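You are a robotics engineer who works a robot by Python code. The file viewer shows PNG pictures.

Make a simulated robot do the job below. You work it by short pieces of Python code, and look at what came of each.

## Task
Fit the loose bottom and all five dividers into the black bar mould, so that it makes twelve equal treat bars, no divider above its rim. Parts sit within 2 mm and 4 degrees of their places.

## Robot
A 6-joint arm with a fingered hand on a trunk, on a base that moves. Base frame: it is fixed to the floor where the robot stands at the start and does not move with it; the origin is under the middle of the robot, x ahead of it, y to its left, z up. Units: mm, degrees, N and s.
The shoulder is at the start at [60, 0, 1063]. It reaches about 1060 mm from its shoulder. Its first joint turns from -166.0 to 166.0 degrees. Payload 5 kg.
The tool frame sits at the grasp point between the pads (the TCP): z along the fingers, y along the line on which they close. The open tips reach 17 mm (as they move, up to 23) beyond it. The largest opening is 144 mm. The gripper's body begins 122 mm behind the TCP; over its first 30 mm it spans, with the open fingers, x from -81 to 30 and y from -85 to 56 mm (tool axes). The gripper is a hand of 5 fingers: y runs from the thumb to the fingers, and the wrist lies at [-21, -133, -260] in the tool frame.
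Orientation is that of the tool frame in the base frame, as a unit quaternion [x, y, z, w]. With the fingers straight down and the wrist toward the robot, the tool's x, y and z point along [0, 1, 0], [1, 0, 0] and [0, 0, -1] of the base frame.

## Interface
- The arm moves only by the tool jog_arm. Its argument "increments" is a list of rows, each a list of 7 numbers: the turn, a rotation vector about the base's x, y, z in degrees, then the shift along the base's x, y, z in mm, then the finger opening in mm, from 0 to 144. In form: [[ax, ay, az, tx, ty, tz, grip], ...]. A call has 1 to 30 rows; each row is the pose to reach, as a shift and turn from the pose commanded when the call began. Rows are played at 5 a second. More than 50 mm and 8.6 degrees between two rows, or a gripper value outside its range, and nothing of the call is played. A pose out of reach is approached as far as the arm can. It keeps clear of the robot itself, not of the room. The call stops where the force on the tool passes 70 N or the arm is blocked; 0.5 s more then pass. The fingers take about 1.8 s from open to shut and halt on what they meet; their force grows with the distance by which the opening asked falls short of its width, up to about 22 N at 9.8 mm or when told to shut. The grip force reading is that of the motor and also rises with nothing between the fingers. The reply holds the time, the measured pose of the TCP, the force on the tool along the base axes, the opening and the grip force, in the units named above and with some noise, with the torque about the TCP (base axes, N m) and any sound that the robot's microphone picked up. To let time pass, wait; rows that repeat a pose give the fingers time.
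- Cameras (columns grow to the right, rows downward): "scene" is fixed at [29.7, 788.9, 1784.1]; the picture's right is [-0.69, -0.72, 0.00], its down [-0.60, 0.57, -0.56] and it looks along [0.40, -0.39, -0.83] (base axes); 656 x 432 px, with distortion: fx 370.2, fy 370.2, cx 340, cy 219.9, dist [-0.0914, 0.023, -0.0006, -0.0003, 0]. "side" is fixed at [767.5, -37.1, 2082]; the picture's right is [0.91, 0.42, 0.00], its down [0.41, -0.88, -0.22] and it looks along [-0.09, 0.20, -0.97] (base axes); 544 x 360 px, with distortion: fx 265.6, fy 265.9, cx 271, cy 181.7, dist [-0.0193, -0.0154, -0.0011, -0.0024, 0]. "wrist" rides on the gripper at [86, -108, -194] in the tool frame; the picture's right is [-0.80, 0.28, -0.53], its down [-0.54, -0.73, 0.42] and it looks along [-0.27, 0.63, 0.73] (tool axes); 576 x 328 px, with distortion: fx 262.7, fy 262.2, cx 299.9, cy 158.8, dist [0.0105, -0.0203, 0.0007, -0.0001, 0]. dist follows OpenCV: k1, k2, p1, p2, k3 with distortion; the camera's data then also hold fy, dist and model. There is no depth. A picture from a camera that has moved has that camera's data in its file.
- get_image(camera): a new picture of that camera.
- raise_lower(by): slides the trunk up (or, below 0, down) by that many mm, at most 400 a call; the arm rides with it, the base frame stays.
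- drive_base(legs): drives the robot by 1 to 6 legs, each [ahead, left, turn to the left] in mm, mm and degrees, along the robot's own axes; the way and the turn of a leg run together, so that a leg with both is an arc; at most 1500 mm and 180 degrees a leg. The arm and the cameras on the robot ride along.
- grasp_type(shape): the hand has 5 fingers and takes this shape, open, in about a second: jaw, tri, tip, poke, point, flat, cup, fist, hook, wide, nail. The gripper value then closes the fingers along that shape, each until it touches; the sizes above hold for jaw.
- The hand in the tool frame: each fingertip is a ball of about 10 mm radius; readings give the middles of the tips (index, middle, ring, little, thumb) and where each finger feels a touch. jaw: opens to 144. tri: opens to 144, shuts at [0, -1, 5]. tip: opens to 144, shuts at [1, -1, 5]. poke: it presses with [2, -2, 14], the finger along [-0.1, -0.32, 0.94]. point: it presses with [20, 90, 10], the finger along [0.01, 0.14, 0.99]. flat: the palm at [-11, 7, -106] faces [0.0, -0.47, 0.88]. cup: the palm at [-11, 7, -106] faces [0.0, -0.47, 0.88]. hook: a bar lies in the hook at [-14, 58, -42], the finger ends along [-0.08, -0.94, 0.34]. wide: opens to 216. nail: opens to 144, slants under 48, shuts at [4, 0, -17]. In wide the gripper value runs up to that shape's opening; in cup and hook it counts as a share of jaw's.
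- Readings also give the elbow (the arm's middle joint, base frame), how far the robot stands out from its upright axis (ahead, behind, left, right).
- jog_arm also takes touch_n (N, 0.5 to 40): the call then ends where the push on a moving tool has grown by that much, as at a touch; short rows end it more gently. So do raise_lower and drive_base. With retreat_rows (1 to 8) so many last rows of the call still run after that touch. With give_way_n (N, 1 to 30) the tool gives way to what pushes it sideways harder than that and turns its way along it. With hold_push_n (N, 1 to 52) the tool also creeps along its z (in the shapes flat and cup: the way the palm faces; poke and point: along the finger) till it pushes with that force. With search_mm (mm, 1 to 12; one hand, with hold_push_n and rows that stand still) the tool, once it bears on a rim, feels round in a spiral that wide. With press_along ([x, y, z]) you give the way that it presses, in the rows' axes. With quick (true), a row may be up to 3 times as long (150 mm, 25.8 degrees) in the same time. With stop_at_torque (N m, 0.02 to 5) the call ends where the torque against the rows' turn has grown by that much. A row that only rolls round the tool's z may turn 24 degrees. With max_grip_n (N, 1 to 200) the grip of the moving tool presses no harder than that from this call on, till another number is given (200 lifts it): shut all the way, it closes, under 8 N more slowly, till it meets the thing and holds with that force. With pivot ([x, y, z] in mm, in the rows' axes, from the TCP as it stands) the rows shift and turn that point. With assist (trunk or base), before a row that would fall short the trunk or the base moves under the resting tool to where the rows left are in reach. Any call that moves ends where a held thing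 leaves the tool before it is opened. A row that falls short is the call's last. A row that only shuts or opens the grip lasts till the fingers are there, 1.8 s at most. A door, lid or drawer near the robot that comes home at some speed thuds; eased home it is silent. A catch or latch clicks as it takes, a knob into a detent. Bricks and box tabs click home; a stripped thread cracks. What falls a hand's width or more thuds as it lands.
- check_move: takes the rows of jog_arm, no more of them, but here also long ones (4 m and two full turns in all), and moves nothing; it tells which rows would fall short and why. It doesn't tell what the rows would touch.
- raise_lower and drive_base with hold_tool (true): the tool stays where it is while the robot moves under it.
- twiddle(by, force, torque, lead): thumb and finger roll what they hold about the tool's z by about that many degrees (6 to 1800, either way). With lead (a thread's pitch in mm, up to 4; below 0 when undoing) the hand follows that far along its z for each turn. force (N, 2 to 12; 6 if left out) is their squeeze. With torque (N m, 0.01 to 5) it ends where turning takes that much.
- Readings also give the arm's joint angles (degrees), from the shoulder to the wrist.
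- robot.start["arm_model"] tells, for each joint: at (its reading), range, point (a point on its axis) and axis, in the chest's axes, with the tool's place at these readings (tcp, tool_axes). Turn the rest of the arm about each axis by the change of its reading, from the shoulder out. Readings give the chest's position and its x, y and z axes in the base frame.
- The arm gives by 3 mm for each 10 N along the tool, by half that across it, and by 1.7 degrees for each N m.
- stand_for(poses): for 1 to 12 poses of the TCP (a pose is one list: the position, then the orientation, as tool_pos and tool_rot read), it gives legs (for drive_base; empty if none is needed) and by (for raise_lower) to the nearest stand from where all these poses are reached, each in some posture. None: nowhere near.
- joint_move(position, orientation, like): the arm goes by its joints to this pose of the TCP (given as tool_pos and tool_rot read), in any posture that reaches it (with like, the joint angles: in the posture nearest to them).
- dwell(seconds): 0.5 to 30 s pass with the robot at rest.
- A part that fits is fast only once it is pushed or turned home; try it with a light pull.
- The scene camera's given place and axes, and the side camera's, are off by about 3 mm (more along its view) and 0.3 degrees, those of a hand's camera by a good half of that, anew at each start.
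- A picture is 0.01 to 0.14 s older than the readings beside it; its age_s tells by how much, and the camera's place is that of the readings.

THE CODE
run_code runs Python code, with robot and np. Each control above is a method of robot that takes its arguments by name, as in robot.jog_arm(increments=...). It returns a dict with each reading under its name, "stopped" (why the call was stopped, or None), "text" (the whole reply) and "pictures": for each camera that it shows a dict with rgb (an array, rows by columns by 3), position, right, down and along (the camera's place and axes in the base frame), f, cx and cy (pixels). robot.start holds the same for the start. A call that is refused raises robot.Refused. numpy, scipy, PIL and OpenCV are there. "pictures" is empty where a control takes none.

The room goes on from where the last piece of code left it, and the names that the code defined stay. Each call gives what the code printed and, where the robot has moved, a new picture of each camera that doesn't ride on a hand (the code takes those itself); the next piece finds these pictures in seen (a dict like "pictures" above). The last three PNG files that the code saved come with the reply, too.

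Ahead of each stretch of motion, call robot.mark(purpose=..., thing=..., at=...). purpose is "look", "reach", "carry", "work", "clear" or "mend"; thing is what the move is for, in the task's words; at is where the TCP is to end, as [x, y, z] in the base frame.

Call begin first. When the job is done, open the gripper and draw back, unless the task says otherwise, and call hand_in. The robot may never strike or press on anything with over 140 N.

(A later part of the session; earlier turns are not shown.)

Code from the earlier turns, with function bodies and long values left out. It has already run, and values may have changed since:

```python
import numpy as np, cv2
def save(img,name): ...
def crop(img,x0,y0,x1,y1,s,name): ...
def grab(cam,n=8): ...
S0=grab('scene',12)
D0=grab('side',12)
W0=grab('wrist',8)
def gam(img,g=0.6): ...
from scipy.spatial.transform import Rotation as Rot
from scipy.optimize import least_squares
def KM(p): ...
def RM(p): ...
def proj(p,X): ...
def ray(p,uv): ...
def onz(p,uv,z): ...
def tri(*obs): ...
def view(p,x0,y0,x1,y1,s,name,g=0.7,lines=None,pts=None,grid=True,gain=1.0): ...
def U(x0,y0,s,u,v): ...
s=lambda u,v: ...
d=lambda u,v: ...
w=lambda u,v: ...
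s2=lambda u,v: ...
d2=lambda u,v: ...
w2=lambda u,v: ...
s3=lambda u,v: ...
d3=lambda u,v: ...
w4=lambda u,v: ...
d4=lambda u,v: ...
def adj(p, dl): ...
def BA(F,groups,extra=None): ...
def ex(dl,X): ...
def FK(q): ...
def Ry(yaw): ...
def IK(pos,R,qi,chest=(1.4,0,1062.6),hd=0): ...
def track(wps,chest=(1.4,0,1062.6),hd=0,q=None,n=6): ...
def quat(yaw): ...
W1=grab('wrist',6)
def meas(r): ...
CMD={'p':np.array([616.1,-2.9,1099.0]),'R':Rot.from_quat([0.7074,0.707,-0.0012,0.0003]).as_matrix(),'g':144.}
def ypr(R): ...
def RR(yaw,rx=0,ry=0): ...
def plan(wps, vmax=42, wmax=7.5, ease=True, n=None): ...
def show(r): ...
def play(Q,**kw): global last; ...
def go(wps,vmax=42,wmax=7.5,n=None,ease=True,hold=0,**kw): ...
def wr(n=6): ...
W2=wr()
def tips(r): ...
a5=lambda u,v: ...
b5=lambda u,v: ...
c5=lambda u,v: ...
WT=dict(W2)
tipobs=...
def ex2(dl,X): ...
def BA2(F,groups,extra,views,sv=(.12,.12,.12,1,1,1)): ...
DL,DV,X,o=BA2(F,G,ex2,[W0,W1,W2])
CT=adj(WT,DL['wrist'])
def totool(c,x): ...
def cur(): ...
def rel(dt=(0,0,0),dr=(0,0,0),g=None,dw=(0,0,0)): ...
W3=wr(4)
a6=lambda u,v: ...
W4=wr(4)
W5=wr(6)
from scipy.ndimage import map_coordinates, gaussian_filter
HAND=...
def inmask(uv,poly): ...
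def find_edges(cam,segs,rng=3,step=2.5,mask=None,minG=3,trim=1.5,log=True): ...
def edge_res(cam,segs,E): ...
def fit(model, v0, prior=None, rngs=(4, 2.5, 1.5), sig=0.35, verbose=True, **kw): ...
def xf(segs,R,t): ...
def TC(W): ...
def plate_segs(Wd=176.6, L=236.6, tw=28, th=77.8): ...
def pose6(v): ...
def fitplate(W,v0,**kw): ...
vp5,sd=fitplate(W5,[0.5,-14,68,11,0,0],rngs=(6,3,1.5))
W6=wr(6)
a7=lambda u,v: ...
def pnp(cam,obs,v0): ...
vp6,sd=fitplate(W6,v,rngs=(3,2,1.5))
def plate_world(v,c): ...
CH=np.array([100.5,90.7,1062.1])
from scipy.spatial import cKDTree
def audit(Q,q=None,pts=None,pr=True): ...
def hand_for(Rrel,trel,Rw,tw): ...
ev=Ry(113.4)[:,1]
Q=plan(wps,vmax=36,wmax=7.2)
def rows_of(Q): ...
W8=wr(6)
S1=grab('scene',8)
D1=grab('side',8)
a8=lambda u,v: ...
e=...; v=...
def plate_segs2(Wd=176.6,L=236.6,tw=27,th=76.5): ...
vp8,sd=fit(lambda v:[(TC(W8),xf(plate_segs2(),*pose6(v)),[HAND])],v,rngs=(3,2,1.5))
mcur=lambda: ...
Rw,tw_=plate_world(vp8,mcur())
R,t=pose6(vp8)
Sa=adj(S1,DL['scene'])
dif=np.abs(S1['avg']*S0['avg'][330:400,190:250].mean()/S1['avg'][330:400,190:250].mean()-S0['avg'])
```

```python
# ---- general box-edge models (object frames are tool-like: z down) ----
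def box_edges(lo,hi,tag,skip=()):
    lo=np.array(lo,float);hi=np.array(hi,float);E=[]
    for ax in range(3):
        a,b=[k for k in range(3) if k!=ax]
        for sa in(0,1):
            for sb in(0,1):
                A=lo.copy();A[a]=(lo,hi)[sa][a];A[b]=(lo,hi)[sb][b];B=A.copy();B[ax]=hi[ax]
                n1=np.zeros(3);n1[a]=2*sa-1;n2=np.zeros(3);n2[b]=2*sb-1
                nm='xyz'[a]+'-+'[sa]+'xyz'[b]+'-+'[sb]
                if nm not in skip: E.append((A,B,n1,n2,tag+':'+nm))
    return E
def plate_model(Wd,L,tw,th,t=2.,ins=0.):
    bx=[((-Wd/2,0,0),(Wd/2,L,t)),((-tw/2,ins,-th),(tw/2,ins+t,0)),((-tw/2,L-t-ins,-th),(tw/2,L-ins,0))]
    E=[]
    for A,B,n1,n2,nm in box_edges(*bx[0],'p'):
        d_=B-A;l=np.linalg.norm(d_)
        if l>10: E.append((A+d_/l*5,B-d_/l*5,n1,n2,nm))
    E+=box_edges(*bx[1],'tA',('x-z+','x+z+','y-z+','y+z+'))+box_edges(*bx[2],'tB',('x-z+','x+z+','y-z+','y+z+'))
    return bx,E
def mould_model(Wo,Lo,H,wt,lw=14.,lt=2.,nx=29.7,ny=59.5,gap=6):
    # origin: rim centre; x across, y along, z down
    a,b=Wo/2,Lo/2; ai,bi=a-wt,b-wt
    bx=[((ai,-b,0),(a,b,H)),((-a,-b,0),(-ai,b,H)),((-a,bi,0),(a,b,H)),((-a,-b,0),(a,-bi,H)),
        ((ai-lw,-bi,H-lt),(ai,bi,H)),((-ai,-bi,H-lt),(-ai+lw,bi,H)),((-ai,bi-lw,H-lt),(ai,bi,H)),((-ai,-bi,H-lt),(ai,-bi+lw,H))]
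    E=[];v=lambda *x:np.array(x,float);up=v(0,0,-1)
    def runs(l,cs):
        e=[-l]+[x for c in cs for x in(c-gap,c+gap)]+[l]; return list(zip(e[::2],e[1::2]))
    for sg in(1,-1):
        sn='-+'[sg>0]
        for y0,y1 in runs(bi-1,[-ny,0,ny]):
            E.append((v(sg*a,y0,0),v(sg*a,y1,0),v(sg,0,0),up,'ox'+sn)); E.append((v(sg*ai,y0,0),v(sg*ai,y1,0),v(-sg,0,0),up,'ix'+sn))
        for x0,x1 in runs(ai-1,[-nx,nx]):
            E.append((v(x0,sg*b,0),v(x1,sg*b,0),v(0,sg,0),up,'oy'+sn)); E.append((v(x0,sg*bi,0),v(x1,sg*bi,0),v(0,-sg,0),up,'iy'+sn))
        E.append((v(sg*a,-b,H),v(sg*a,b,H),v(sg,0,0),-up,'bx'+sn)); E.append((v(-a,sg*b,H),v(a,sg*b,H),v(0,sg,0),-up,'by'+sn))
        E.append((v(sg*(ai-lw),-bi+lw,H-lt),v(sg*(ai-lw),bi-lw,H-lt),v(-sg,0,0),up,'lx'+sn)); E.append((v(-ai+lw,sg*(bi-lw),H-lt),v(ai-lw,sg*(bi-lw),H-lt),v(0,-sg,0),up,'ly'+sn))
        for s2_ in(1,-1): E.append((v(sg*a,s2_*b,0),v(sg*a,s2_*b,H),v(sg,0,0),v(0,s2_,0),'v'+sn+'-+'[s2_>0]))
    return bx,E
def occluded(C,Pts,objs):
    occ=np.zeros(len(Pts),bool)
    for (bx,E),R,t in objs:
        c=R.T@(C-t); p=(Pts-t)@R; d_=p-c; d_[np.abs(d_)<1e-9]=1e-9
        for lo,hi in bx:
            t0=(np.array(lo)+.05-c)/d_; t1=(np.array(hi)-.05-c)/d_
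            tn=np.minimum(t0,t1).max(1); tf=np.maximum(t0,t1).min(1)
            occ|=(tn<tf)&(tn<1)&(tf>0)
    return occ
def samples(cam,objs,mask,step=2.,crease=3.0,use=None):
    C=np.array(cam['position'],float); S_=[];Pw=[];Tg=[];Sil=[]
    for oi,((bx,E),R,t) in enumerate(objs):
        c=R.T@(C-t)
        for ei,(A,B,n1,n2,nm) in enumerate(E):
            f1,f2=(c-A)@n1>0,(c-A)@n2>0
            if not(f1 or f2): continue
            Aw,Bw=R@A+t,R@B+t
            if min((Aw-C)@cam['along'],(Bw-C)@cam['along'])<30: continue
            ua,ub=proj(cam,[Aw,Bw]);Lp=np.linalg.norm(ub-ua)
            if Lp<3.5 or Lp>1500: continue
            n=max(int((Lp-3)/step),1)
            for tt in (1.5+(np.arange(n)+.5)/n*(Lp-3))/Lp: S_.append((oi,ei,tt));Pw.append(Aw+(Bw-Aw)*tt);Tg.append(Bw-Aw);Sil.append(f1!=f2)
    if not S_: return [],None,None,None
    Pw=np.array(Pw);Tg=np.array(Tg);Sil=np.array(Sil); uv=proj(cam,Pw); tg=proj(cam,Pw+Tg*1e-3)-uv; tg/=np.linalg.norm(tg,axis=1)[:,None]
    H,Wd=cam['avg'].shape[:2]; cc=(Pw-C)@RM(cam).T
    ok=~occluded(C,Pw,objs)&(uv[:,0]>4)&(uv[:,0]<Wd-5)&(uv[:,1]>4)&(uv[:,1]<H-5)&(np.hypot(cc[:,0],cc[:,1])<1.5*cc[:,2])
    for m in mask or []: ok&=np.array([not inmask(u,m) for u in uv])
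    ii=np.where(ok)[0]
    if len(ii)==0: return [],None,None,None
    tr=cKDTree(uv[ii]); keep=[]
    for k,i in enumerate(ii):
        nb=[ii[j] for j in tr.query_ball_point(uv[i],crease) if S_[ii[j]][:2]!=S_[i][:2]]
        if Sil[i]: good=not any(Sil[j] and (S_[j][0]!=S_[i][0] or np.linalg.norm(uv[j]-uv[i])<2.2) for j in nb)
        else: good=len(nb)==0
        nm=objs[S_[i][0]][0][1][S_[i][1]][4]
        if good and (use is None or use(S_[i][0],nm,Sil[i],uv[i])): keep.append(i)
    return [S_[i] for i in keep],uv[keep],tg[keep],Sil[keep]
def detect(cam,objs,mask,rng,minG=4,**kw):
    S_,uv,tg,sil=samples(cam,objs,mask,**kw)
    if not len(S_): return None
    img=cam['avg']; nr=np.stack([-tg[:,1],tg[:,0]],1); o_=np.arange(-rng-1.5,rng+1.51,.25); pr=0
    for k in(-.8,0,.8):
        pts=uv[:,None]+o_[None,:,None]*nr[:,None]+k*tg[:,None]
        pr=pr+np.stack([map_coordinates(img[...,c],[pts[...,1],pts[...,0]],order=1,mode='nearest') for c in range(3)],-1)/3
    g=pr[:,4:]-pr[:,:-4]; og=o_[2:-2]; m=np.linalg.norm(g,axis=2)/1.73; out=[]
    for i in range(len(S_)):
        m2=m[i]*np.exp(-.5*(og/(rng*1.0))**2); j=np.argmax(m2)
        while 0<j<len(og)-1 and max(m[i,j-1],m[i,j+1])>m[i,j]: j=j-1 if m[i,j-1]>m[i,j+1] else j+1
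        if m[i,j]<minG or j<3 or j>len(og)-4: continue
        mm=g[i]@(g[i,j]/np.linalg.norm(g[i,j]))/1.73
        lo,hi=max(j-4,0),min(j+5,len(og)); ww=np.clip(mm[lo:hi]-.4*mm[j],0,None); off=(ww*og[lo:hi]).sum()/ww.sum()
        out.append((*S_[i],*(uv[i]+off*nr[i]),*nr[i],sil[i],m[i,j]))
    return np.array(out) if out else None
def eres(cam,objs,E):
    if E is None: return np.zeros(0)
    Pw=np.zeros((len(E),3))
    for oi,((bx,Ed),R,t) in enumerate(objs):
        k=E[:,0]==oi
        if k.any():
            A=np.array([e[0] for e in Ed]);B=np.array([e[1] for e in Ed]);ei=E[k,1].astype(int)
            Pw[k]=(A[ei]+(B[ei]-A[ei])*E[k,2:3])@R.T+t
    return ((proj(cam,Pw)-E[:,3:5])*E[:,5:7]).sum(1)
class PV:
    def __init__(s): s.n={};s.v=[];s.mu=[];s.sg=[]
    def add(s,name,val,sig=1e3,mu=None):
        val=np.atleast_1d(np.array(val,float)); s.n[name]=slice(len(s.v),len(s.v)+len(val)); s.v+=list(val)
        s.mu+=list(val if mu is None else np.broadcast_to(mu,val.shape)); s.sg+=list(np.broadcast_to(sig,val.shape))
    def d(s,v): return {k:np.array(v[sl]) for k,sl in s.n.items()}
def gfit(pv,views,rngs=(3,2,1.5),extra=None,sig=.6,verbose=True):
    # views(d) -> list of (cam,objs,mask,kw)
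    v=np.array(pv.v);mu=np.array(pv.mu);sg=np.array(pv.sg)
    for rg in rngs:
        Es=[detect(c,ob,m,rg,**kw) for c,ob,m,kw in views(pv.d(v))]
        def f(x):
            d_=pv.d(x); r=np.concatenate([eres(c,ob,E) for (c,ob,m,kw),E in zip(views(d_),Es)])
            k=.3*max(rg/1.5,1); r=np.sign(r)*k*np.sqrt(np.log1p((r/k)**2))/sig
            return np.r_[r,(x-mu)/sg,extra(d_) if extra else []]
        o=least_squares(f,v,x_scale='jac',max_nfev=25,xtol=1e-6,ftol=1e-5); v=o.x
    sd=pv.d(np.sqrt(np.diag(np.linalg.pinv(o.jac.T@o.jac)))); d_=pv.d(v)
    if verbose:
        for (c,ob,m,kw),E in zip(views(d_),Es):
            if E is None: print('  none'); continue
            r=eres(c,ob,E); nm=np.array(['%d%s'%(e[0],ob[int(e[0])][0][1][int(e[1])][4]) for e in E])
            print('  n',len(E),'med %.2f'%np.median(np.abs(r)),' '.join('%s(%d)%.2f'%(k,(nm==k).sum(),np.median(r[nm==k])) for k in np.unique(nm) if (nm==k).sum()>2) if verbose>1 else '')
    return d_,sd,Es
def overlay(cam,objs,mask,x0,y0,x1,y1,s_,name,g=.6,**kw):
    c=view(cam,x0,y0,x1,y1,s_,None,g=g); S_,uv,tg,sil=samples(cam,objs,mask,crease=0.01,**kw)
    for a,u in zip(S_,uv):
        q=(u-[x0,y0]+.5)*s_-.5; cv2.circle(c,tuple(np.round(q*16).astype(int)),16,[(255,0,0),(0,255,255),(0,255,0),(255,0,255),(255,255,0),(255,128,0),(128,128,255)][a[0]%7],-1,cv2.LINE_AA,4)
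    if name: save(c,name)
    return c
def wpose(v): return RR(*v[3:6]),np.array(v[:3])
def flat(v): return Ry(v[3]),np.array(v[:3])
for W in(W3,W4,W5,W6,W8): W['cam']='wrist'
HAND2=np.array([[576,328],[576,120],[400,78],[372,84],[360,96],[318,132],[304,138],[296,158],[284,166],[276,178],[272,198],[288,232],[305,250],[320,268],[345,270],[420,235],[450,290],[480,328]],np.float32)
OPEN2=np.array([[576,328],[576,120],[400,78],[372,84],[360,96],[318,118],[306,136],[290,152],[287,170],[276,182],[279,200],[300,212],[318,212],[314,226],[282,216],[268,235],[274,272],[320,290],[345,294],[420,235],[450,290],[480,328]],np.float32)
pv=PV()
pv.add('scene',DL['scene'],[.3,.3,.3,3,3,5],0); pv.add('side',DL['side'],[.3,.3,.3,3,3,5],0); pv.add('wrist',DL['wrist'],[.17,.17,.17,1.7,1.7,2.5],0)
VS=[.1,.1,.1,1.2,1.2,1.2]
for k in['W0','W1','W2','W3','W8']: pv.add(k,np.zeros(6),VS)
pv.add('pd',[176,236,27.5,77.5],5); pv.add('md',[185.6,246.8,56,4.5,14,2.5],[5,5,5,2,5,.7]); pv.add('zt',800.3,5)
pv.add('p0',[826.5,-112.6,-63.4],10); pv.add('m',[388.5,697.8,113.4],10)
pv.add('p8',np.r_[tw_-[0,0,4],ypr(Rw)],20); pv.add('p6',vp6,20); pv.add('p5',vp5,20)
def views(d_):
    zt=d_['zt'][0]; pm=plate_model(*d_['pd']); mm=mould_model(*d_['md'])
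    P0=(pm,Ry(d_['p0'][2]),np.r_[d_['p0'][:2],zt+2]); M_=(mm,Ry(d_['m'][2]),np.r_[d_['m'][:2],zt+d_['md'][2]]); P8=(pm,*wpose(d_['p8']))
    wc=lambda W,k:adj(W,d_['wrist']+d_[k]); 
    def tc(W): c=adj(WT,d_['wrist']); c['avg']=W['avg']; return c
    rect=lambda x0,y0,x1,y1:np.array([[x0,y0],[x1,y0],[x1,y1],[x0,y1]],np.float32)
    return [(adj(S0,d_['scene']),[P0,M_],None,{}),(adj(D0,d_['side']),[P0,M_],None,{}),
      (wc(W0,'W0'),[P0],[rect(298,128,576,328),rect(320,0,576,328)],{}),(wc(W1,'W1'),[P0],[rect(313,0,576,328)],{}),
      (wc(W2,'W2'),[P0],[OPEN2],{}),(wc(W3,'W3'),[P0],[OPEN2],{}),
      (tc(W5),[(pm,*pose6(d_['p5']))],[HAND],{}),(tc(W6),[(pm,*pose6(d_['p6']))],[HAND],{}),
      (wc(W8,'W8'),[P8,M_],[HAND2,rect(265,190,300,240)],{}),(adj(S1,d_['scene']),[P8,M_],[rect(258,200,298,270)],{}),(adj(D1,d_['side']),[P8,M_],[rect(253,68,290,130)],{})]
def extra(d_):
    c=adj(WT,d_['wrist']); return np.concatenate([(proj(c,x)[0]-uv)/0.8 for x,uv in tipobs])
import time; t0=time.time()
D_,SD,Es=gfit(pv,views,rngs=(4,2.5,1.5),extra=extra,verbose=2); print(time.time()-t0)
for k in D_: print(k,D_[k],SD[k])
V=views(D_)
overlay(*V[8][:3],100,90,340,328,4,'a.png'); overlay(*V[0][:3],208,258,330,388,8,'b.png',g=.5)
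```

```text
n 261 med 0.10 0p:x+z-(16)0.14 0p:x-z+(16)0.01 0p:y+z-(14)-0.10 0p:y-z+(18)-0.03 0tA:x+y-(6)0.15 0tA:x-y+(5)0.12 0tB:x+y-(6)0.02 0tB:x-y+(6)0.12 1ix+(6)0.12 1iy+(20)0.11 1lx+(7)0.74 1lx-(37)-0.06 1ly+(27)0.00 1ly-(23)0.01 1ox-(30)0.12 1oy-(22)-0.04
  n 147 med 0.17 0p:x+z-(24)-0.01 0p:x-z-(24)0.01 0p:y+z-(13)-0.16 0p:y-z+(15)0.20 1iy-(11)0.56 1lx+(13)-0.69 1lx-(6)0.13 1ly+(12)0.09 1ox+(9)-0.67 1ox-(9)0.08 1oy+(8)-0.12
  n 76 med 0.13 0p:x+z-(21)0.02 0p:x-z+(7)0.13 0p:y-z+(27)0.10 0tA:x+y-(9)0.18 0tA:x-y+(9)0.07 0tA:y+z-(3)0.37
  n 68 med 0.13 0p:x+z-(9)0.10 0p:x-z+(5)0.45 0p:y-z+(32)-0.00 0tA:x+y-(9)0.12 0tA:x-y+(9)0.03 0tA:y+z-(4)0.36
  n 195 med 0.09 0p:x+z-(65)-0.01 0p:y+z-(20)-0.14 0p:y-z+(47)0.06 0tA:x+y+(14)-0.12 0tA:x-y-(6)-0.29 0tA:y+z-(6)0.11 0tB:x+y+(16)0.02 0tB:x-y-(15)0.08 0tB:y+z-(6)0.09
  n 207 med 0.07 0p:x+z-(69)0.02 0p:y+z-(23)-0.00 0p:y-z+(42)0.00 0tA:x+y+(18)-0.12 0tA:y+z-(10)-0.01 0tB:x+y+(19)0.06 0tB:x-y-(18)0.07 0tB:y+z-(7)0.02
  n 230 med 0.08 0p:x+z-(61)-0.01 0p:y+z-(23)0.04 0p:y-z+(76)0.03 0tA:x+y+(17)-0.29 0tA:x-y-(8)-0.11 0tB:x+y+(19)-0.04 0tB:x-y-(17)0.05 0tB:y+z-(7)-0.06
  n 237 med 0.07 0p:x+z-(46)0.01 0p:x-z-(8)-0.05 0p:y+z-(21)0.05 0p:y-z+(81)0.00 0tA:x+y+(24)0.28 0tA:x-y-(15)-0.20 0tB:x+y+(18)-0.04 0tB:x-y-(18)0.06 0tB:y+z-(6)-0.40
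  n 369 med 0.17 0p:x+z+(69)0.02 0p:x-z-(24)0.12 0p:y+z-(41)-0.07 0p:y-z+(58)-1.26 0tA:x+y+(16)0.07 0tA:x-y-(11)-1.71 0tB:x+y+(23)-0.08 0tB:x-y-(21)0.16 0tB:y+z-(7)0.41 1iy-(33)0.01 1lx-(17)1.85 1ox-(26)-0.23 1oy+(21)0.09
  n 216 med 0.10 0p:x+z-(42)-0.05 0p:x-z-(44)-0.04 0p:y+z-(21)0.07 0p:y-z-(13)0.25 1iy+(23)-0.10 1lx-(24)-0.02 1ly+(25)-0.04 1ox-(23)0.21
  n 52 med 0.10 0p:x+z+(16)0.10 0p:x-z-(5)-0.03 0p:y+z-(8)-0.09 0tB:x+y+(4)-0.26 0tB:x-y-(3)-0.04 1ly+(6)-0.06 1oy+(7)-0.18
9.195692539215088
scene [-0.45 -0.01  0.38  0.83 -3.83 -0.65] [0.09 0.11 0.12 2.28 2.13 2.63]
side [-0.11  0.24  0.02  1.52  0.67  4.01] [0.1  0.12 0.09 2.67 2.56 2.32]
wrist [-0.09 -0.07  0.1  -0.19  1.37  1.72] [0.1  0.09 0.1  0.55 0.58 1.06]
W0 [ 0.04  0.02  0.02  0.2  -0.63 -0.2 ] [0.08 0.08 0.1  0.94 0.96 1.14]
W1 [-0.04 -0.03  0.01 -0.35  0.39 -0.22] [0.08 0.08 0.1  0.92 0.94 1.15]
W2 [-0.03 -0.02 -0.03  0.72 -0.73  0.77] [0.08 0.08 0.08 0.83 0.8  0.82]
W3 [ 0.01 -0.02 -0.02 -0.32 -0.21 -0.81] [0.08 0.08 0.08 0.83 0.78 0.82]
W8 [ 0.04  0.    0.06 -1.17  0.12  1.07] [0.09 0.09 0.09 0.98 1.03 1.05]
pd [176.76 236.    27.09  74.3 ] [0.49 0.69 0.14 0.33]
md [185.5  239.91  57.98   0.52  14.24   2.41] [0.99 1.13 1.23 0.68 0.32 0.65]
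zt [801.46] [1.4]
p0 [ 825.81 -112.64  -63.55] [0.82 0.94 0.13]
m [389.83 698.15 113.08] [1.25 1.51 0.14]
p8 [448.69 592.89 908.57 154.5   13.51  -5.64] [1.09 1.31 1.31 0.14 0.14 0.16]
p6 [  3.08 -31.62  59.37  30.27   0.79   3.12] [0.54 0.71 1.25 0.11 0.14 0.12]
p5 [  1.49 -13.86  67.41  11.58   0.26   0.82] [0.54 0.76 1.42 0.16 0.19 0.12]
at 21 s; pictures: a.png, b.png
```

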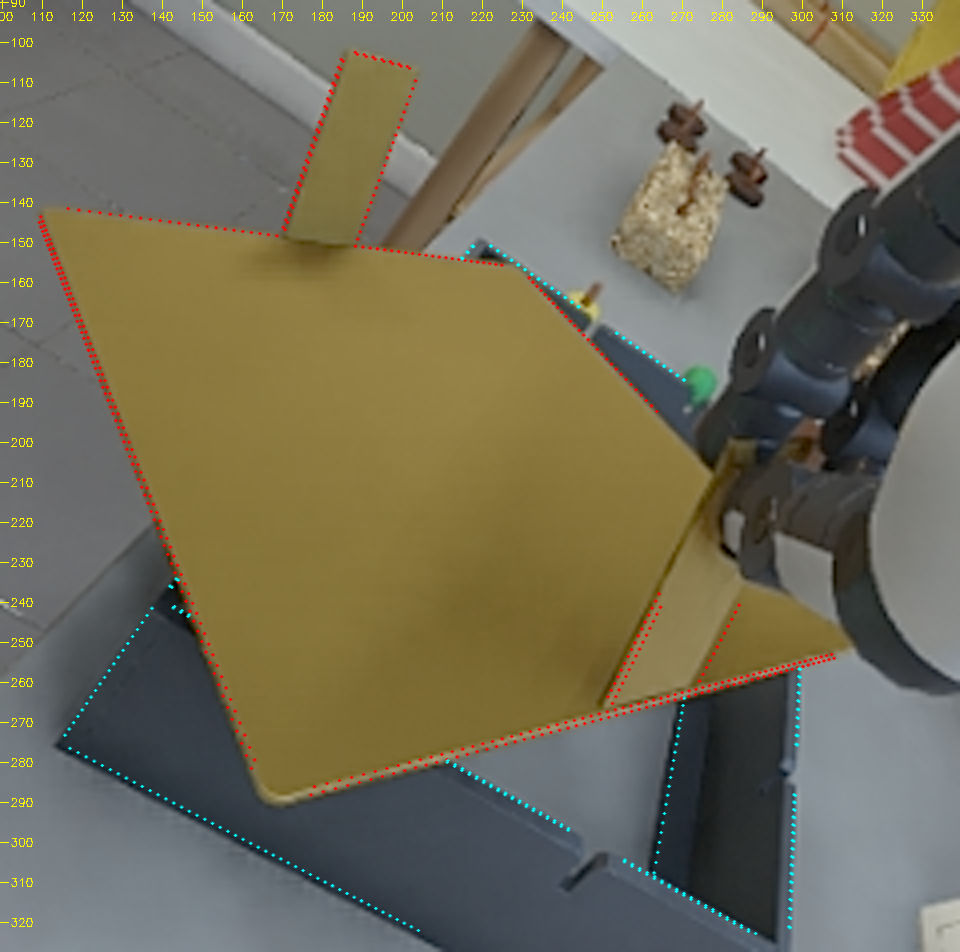

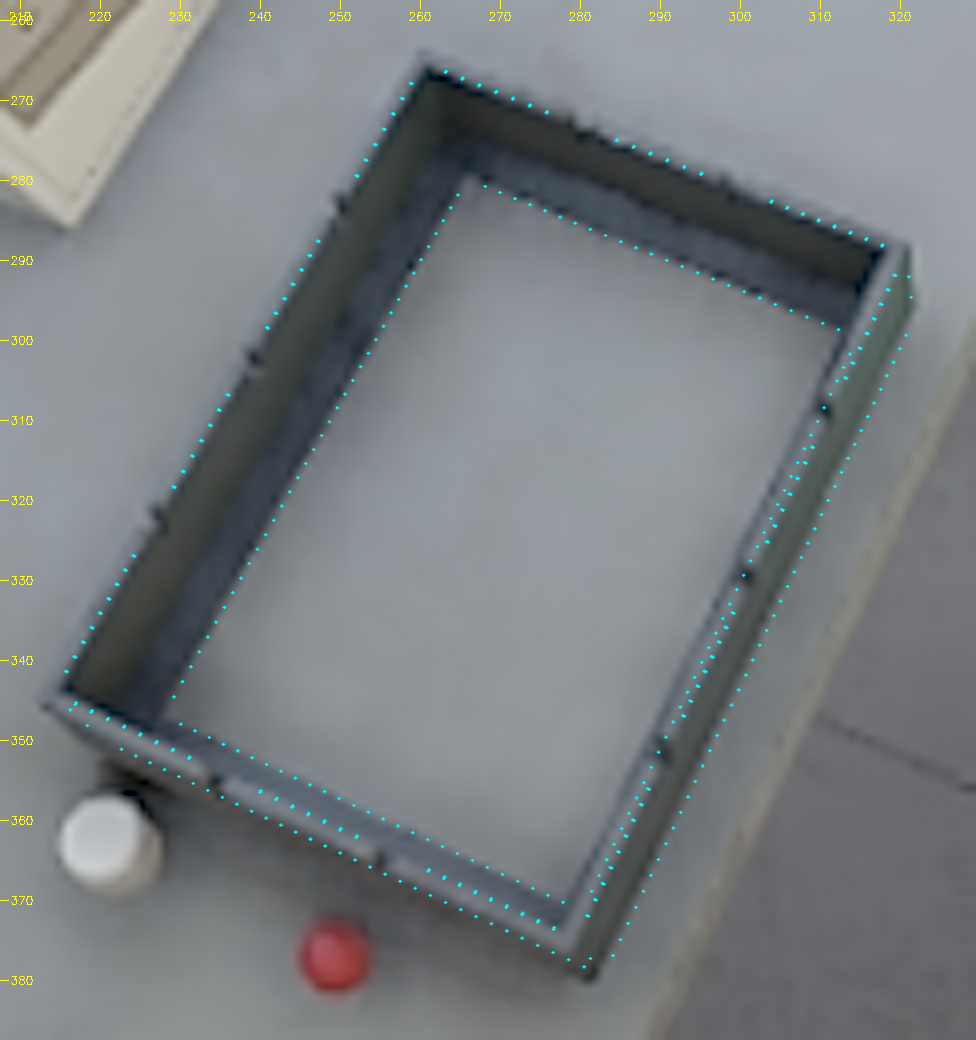

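```python
_mm=mould_model
def mould_model(Wo,Lo,H,wt,lw=14.,lt=2.,**kw):
    bx,E=_mm(Wo,Lo,H,wt,lw,lt,**kw); ai,bi=Wo/2-wt,Lo/2-wt; v=lambda *x:np.array(x,float)
    for sg in(1,-1):
        sn='-+'[sg>0]
        E.append((v(sg*(ai-lw),-bi+lw,H),v(sg*(ai-lw),bi-lw,H),v(-sg,0,0),v(0,0,1),'Lx'+sn)); E.append((v(-ai+lw,sg*(bi-lw),H),v(ai-lw,sg*(bi-lw),H),v(0,-sg,0),v(0,0,1),'Ly'+sn))
    return bx,E
rect=lambda x0,y0,x1,y1:np.array([[x0,y0],[x1,y0],[x1,y1],[x0,y1]],np.float32)
def sel(names,oi_m=1): return lambda oi,nm,sil,uv:(oi!=oi_m and sil) or (oi==oi_m and nm in names)
SC=['ix-','iy-','Lx-','Ly-','ly+','bx+','ix+']
SD_=['oy+','by-','Ly+','Lx+','Lx-','lx+','lx-','iy-']
pv=PV()
pv.add('scene',D_['scene'],[.3,.3,.3,3,3,5],0); pv.add('side',D_['side'],[.3,.3,.3,3,3,5],0); pv.add('wrist',D_['wrist'],[.17,.17,.17,1.7,1.7,2.5],0)
for k in['W0','W1','W2','W3','W8']: pv.add(k,D_[k],VS,0)
pv.add('pd',D_['pd'],5); pv.add('md',[187,247,56,4.5,14,2.5],[5,5,5,.5,5,.5]); pv.add('zt',801.4,5)
pv.add('p0',D_['p0'],10); pv.add('m',[389.3,697.8,113.3],10)
pv.add('p8',D_['p8']-[2,1,4,0,0,0],20); pv.add('p6',D_['p6'],20); pv.add('p5',D_['p5'],20)
views0=views
def views(d_):
    V=views0(d_); out=[]
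    for i,(c,ob,m,kw) in enumerate(V):
        if i in(0,9): kw={'use':sel(SC),'crease':.01}
        if i in(1,10): kw={'use':sel(SD_),'crease':.01}
        if i==8: kw={'use':sel(['iy-','ix-','ox-','oy+','Lx-','by-','v+-','ox+']),'crease':.01}
        out.append((c,ob,m,kw))
    return out
D_,SD,Es=gfit(pv,views,rngs=(4,3,2,1.5),extra=extra,verbose=2)
for k in D_: print(k,D_[k],SD[k])
V=views(D_)
overlay(*V[8][:3],100,90,340,328,4,'a.png'); overlay(*V[0][:3],208,258,330,388,8,'b.png',g=.5)
```

```text
n 303 med 0.09 0p:x+z-(16)0.04 0p:x-z+(16)0.05 0p:y+z-(14)-0.05 0p:y-z+(18)-0.00 0tA:x+y-(6)0.15 0tA:x-y+(4)0.11 0tB:x+y-(6)-0.02 0tB:x-y+(6)0.08 1Lx-(37)0.01 1Ly-(24)-0.05 1bx+(45)-0.01 1ix+(32)-0.45 1ix-(30)-0.09 1iy-(21)0.09 1ly+(26)-0.01
  n 182 med 0.13 0p:x+z-(24)-0.02 0p:x-z-(24)0.04 0p:y+z-(14)-0.11 0p:y-z+(16)0.12 1Lx+(14)0.01 1Lx-(14)0.01 1Ly+(12)-0.14 1by-(16)0.16 1iy-(9)0.43 1lx+(14)-0.04 1lx-(14)0.03 1oy+(8)0.25
  n 76 med 0.14 0p:x+z-(21)0.02 0p:x-z+(7)0.11 0p:y-z+(27)0.10 0tA:x+y-(9)0.19 0tA:x-y+(9)0.07 0tA:y+z-(3)0.38
  n 68 med 0.13 0p:x+z-(9)0.11 0p:x-z+(5)0.43 0p:y-z+(32)-0.01 0tA:x+y-(9)0.14 0tA:x-y+(9)0.05 0tA:y+z-(4)0.36
  n 195 med 0.09 0p:x+z-(65)-0.00 0p:y+z-(20)-0.10 0p:y-z+(47)0.06 0tA:x+y+(14)-0.12 0tA:x-y-(6)-0.27 0tA:y+z-(6)0.10 0tB:x+y+(16)0.03 0tB:x-y-(15)0.10 0tB:y+z-(6)0.04
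  n 208 med 0.08 0p:x+z-(69)0.02 0p:y+z-(23)0.02 0p:y-z+(42)-0.00 0tA:x+y+(18)-0.14 0tA:y+z-(11)-0.02 0tB:x+y+(19)0.07 0tB:x-y-(18)0.10 0tB:y+z-(7)-0.06
  n 230 med 0.09 0p:x+z-(61)-0.01 0p:y+z-(23)0.05 0p:y-z+(76)0.03 0tA:x+y+(17)-0.32 0tA:x-y-(8)-0.15 0tB:x+y+(19)-0.04 0tB:x-y-(17)0.08 0tB:y+z-(7)-0.08
  n 236 med 0.08 0p:x+z-(46)0.01 0p:x-z-(8)-0.04 0p:y+z-(21)0.05 0p:y-z+(81)0.01 0tA:x+y+(23)0.28 0tA:x-y-(15)-0.19 0tB:x+y+(18)-0.04 0tB:x-y-(18)0.08 0tB:y+z-(6)-0.44
  n 501 med 0.12 0p:x+z+(74)0.05 0p:x-z-(30)-0.07 0p:y+z-(46)-0.04 0p:y-z+(67)-0.04 0tA:x+y+(17)0.70 0tA:x-y-(12)-0.94 0tB:x+y+(23)-0.02 0tB:x-y-(21)0.32 0tB:y+z-(7)0.24 1Lx-(20)-0.02 1by-(46)0.01 1ix-(27)0.03 1iy-(37)-0.02 1ox+(4)0.05 1ox-(28)-0.05 1oy+(24)0.09 1v+-(18)-0.09
  n 226 med 0.10 0p:x+z-(42)-0.06 0p:x-z+(44)0.12 0p:y+z+(32)-0.05 0p:y-z-(16)-0.11 0tB:y-z-(4)-0.58 1Lx-(26)0.08 1bx+(8)0.06 1ix+(3)0.10 1ix-(25)-0.02 1ly+(25)-0.07
  n 61 med 0.13 0p:x+z+(16)-0.04 0p:x-z-(6)-0.09 0p:y+z-(12)-0.14 0tB:x+y+(4)-0.11 0tB:x-y-(4)0.03 1Ly+(8)-0.23 1oy+(8)0.21
scene [-0.34  0.13  0.18 -1.56 -0.65  0.61] [0.08 0.1  0.11 2.16 1.99 2.59]
side [-0.12  0.26 -0.05  0.92  0.06  3.47] [0.1  0.12 0.09 2.64 2.5  2.28]
wrist [-0.02 -0.04 -0.02 -0.39  1.51 -0.31] [0.09 0.09 0.1  0.54 0.55 1.03]
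W0 [ 0.04  0.01  0.02  0.12 -0.7  -0.17] [0.08 0.08 0.1  0.94 0.96 1.14]
W1 [-0.03 -0.05  0.01 -0.61  0.22 -0.2 ] [0.08 0.08 0.1  0.91 0.93 1.15]
W2 [-0.03 -0.02 -0.03  0.71 -0.7   0.87] [0.08 0.08 0.08 0.82 0.8  0.81]
W3 [ 0.02 -0.03 -0.02 -0.3  -0.15 -0.59] [0.08 0.08 0.08 0.82 0.77 0.8 ]
W8 [ 0.06  0.04  0.01 -0.94 -0.21  0.09] [0.08 0.08 0.09 0.95 0.95 1.03]
pd [177.04 236.69  27.12  74.37] [0.48 0.67 0.15 0.31]
md [188.74 247.79  55.65   4.6   13.97   2.47] [0.63 0.9  0.41 0.2  0.23 0.5 ]
zt [802.24] [1.34]
p0 [ 825.73 -111.78  -63.44] [0.82 0.93 0.12]
m [390.49 698.68 113.14] [1.22 1.51 0.12]
p8 [448.76 592.67 907.42 154.66  13.25  -6.  ] [1.07 1.28 1.18 0.12 0.13 0.14]
p6 [  3.43 -32.64  58.26  30.27   0.69   3.04] [0.54 0.7  1.24 0.11 0.14 0.12]
p5 [  1.87 -14.9   66.14  11.62   0.17   0.73] [0.54 0.75 1.39 0.15 0.19 0.12]
at 21 s; pictures: a.png, b.png
```

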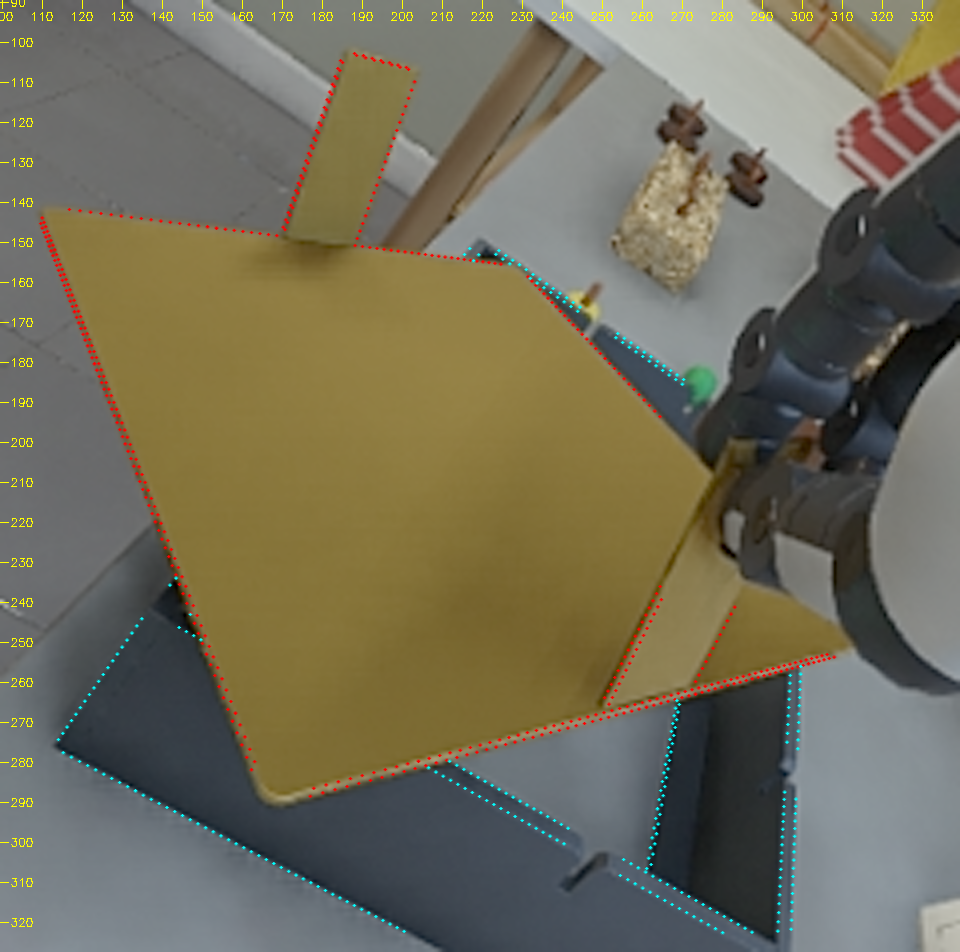

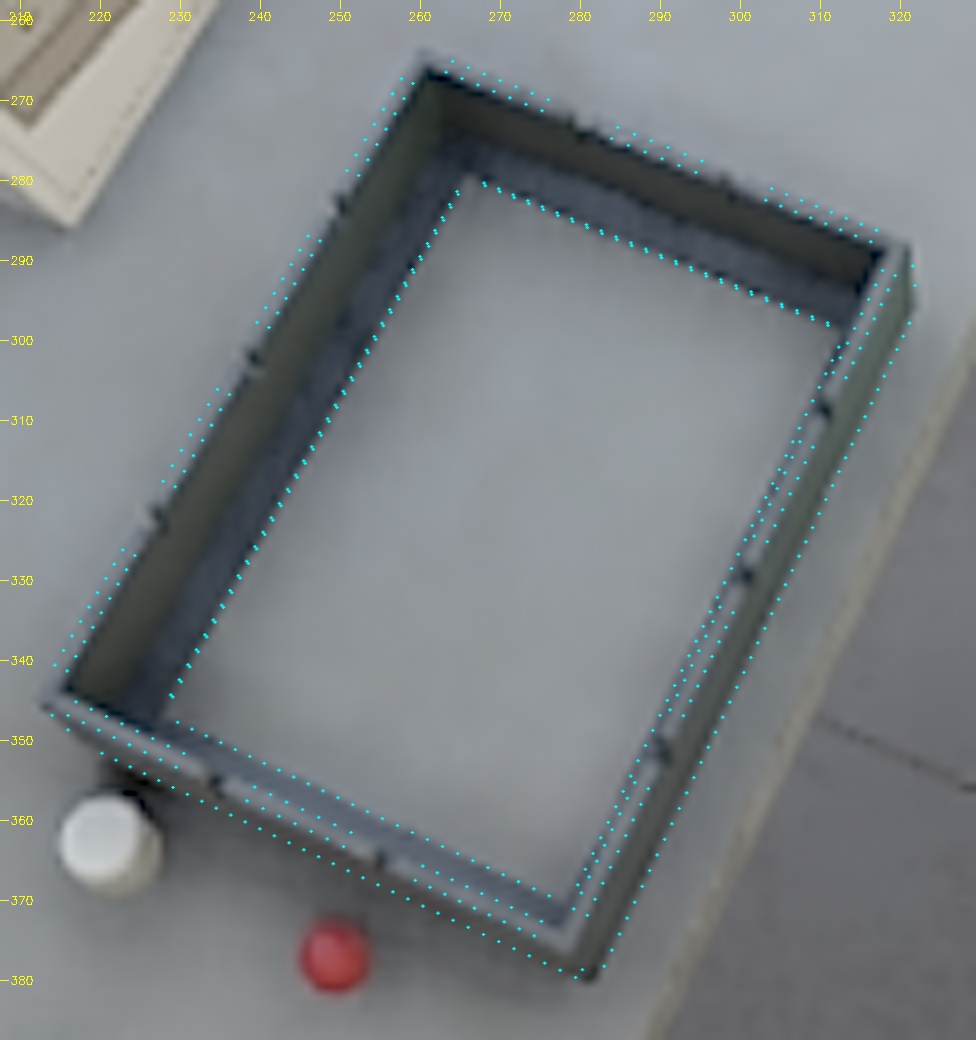

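```python
CAL={k:D_[k] for k in('scene','side','wrist')}; PD=D_['pd']; MD=D_['md']; ZT=D_['zt'][0]
MO=np.r_[D_['m'][:2],ZT+MD[2],D_['m'][2]]
CT=adj(WT,CAL['wrist'])
def inv(R,t): return R.T,-R.T@t
def mul(a,b): return a[0]@b[0],a[0]@b[1]+a[1]
def campose(c): return RM(c).T,np.array(c['position'],float)
def tool_from_cam(c): return mul(campose(c),inv(*campose(CT)))
Tm=flat(MO); Tp=wpose(D_['p8']); Th=tool_from_cam(V[8][0]); print('hand',Th[1],ypr(Th[0]),cur())
Tpm=mul(inv(*Tm),Tp)
g=np.array([[x,y,2] for x in np.linspace(-88.5,88.5,90) for y in np.linspace(0,236.7,120)]); gm=g@Tpm[0].T+Tpm[1]
onrim=(np.abs(gm[:,0])<94.4)&(np.abs(gm[:,1])<124)&((np.abs(gm[:,0])>89.7)|(np.abs(gm[:,1])>119.3))
i=np.argmax(np.where(onrim,gm[:,2],-99)); print('closest to rim',gm[i],g[i])
Trel=mul(inv(*Th),Tp); print(Trel[1],Rot.from_matrix(Trel[0]).as_rotvec(degrees=True))
print('tips in plate',(np.array(last['fingertips'])[[0,1,4]]-Trel[1])@Trel[0])
tgt=mul(Tm,(np.eye(3),np.array([0,-118.35,-50.]))); h=mul(tgt,inv(*Trel)); print(h[1],ypr(h[0]))
print(IK(h[1],h[0],last['joint angles'],CH))
# hand parts in plate frame
for nm,x in [('cam',[86,-108,-194]),('wrist',[-21,-133,-260]),('thumbbase',[0,-75,-110]),('ring',last['fingertips'][2]),('little',last['fingertips'][3])]: print(nm,(np.array(x)-Trel[1])@Trel[0])
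```

```text
hand [439.09 591.09 971.76] [117.47 -30.05  -1.74] [437.08 590.04 972.39 117.36 -30.24  -1.64   0.  ]
closest to rim [93.52 94.36  0.29] [-60.66 236.7    2.  ]
[ -7.63 -34.87  54.43] [ 39.13   1.48 -39.71]
tips in plate [[  2.78  10.77 -68.36]
 [-11.34 -15.97 -59.95]
 [  2.84  -7.53 -60.61]]
[440.86 583.95 972.6 ] [ 67.26 -35.85  13.6 ]
(array([ -41.18,    6.7 ,    0.  ,  138.63,  113.41,   57.13, -155.93]), np.float64(1.573549850782564e-13))
cam [ 175.03 -127.34 -170.24]
wrist [ 122.18 -243.01 -186.27]
thumbbase [  68.77 -112.06 -106.86]
ring [  -2.88  -85.26 -127.46]
little [ -12.61  -99.65 -128.74]
at 21 s; pictures: none, as the robot has not moved
```

```python
def cmd_for(Th_now,Th_want):
    # carry the measured hand's wanted motion over to the commanded pose
    dR=Th_want[0]@Th_now[0].T
    return np.r_[CMD['p']+Th_want[1]-Th_now[1],ypr(dR@CMD['R']),CMD['g']]
robot.mark(purpose='mend',thing='loose bottom (swung in the pinch)',at=[441,584,985])
want=(RR(146,8,0),Tp[1]+[0,0,28]); h=mul(want,inv(*Trel)); v=cmd_for(Th,h); print(v)
mid=cur()*.6+v*.4; mid[2]=cur()[2]+22; mid[3]=cur()[3]-1
go([mid,v],vmax=7,wmax=2.2,hold=3)
W9=wr(6); S2=grab('scene',6); S2['cam']='scene'
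def fit_rel(W,T0,mask,rngs=(5,3,2,1.5),verbose=1):
    pv=PV(); pv.add('p',np.r_[T0[1],Rot.from_matrix(T0[0]).as_rotvec(degrees=True)],20); pm=plate_model(*PD)
    vw=lambda d_:[(TC(W),[(pm,*pose6(d_['p']))],mask,{'use':lambda oi,nm,sil,uv:sil and nm[:2]!='tA','crease':.01})]
    d_,sd,E=gfit(pv,vw,rngs,verbose=verbose); print(d_['p'],sd['p']); return pose6(d_['p']),vw(d_)[0]
T9,vw=fit_rel(W9,Trel,[HAND2],rngs=(8,5,3,2,1.5))
overlay(*vw[:3],60,70,340,328,4,'a.png')
```

```text
[ 445.67  593.83 1001.09  103.62  -30.41    7.36    0.  ]
t 23.9 stop None pos [ 445.3  593.4 1000.5] ypr [101.4  -30.19   7.95] F [0.1, -0.9, -2.6] T [-0.18, -0.23, -0.01] gap 0.0 gf 21.5
    ['mean force: [0.01, -0.22, -2.25]', 'fingertips: [[14.4, 9.8, 6.3], [-14.2, -2.0, 1.0], [-35.7, -6.2, -93.6], [-51.6, -7.9, -100.5], [2.0, -5.1, 1.9]]', 'touch: [[10.4, 8.9, -2.4], -, -, -, [1.1, -1.7, 6.8]]', 'joint angles: [-35.2, 16.6, 0.0, 113.7, 61.7, 74.6, -138.5]', "joints allow a turn about the tool's z of: [60.0, -40.0]", 'trunk travel left (down, up): [-472.0, 118.0]']
  n 269 med 0.16 
[ -7.5  -34.2   57.73  39.71   0.74 -38.49] [0.15 0.16 0.97 0.14 0.1  0.07]
at 24 s; pictures: scene, side, a.png
```

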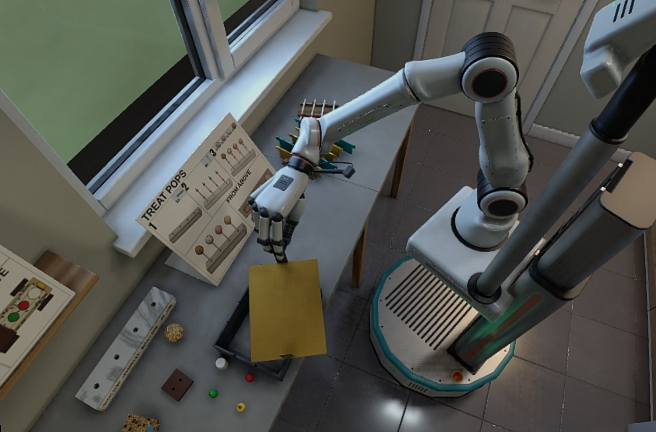

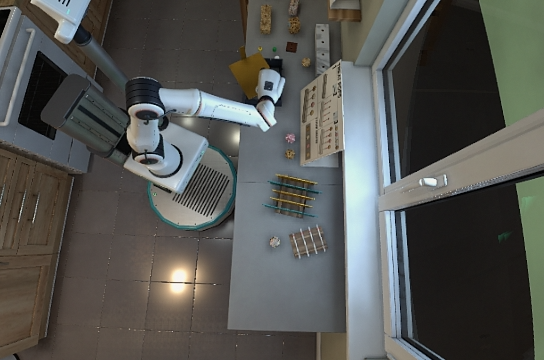

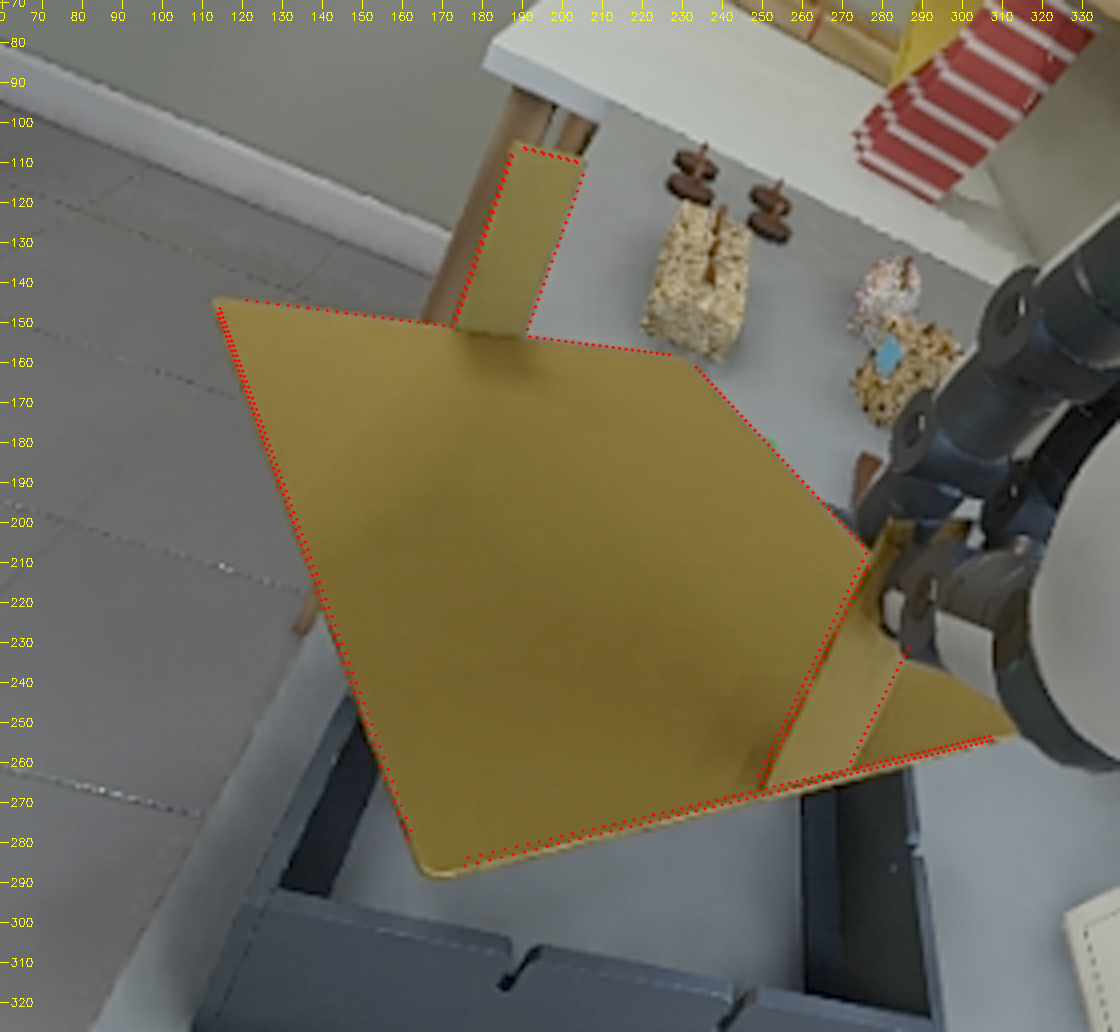

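```python
def RR(yaw,rx=0,ry=0): return Ry(yaw)@Rot.from_euler('XY',[rx,ry],degrees=True).as_matrix()
def ypr(R):
    yaw=np.degrees(np.arctan2(R[1,1],R[0,1])); e=Rot.from_matrix(Ry(yaw).T@R).as_euler('XYZ',degrees=True); return np.array([yaw,e[0],e[1]])
def detect(cam,objs,mask,rng,minG=4,chan=None,**kw):
    S_,uv,tg,sil=samples(cam,objs,mask,**kw)
    if not len(S_): return None
    img=cam['avg']; nr=np.stack([-tg[:,1],tg[:,0]],1); o_=np.arange(-rng-1.5,rng+1.51,.25); pr=0
    for k in(-.8,0,.8):
        pts=uv[:,None]+o_[None,:,None]*nr[:,None]+k*tg[:,None]
        pr=pr+np.stack([map_coordinates(img[...,c],[pts[...,1],pts[...,0]],order=1,mode='nearest') for c in range(3)],-1)/3
    g=pr[:,4:]-pr[:,:-4]; og=o_[2:-2]; out=[]
    for i in range(len(S_)):
        gi=g[i]
        if chan and S_[i][0] in chan: gi=(gi@np.array(chan[S_[i][0]],float))[:,None]*np.ones(3)
        m=np.linalg.norm(gi,axis=1)/1.73
        m2=m*np.exp(-.5*(og/(rng*1.0))**2); j=np.argmax(m2)
        while 0<j<len(og)-1 and max(m[j-1],m[j+1])>m[j]: j=j-1 if m[j-1]>m[j+1] else j+1
        if m[j]<minG or j<3 or j>len(og)-4: continue
        mm=gi@(gi[j]/np.linalg.norm(gi[j]))/1.73
        lo,hi=max(j-4,0),min(j+5,len(og)); ww=np.clip(mm[lo:hi]-.4*mm[j],0,None); off=(ww*og[lo:hi]).sum()/ww.sum()
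        out.append((*S_[i],*(uv[i]+off*nr[i]),*nr[i],sil[i],m[j]))
    return np.array(out) if out else None
YC=[.6,.4,-1.]
def fit_plate_all(W,S,Trel0,Dd=None,rngs=(4,3,2,1.5),msel=None,smask=None,verbose=2,msig=(.7,.7,.15)):
    global MO
    pv=PV(); pv.add('w',np.zeros(6),VS); pv.add('m',MO[[0,1,3]],msig)
    Tp0=mul(tool_from_cam(adj(W,CAL['wrist'])),Trel0); pv.add('p',np.r_[Tp0[1],ypr(Tp0[0])],20)
    pm=plate_model(*PD); mm=mould_model(*MD)
    def use(names): return lambda oi,nm,sil,uv:(oi==0 and sil and nm[:2]!='tA') or (oi==1 and (nm in names if names else sil))
    def vw(d_):
        ob=[(pm,*wpose(d_['p'])),(mm,Ry(d_['m'][2]),np.r_[d_['m'][:2],MO[2]])]
        V=[(adj(W,CAL['wrist']+d_['w']),ob,[HAND2],{'use':use(msel),'crease':.01,'chan':{0:YC}})]
        if S is not None: V.append((adj(S,CAL['scene']),ob,smask,{'use':use(SC),'crease':.01,'chan':{0:YC}}))
        return V
    d_,sd,E=gfit(pv,vw,rngs,verbose=verbose); V=vw(d_)
    Th=tool_from_cam(V[0][0]); Tp=wpose(d_['p']); Tm=(Ry(d_['m'][2]),np.r_[d_['m'][:2],MO[2]]); Trel=mul(inv(*Th),Tp); Tpm=mul(inv(*Tm),Tp)
    print('m',d_['m'],sd['m'],'w',d_['w']); print('p',d_['p'],sd['p']); print('rel',Trel[1],Rot.from_matrix(Trel[0]).as_rotvec(degrees=True))
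    print('corners in mould frame\n',np.array([[sx*PD[0]/2,y,2] for y in(0,PD[1]) for sx in(1,-1)])@Tpm[0].T+Tpm[1])
    return Th,Tp,Tm,Trel,V
Th,Tp,Tm,Trel,V=fit_plate_all(W9,S2,Trel,smask=[rect(255,190,300,263)])
overlay(*V[0][:3],60,70,340,328,4,'a.png'); overlay(*V[1][:3],200,240,350,390,6,'b.png')
for z in(-50,0,48):
    h=mul(mul(Tm,(np.eye(3),np.array([0,-118.35,z]))),inv(*Trel)); print(h[1],ypr(h[0]),IK(h[1],h[0],last['joint angles'],CH))
```

```text
n 430 med 0.13 0p:x+z+(72)-0.03 0p:x-z-(36)0.04 0p:y+z-(45)0.02 0p:y-z+(67)-0.01 0tB:x+y+(22)0.11 0tB:x-y-(21)-0.05 0tB:y+z-(7)-0.73 1Lx-(21)0.15 1iy-(62)0.01 1lx+(14)-0.25 1ox+(22)0.18 1ox-(25)-0.10 1oy+(4)-0.00 1v+-(12)-0.05
  n 229 med 0.13 0p:x+z+(44)0.04 0p:x-z-(44)0.11 0p:y+z+(34)0.04 0p:y-z-(18)-0.03 0tB:y-z-(4)-0.37 1Lx-(20)-0.04 1bx+(12)-0.09 1ix+(7)-0.33 1ix-(23)-0.11 1ly+(22)-0.14
m [390.29 698.33 113.15] [0.21 0.27 0.09] w [-0.02  0.03  0.05  0.26  0.29 -0.21]
p [448.03 591.69 935.53 142.98   8.33   0.37] [0.22 0.22 0.4  0.08 0.12 0.11]
rel [ -8.2  -35.54  54.77] [ 39.8    1.03 -38.64]
corners in mould frame
 [[  65.51 -164.98  -76.22]
 [ -88.14  -77.04  -75.1 ]
 [ 182.04   38.16  -41.94]
 [  28.39  126.11  -40.81]]
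[440.57 583.32 973.3 ] [ 68.08 -36.63  14.52] (array([ -40.34,    7.36,    0.  ,  138.29,  111.19,   59.13, -155.97]), np.float64(4.863988271028691e-13))
[440.57 583.32 923.3 ] [ 68.08 -36.63  14.52] (array([ -40.34,   15.51,    0.  ,  138.39,  113.98,   65.46, -165.91]), np.float64(4.113130683767135e-13))
[440.57 583.32 875.3 ] [ 68.08 -36.63  14.52] (array([ -40.14,   23.4 ,    0.  ,  136.83,  114.45,   70.12, -172.  ]), np.float64(5.536098139131877))
at 24 s; pictures: a.png, b.png
```

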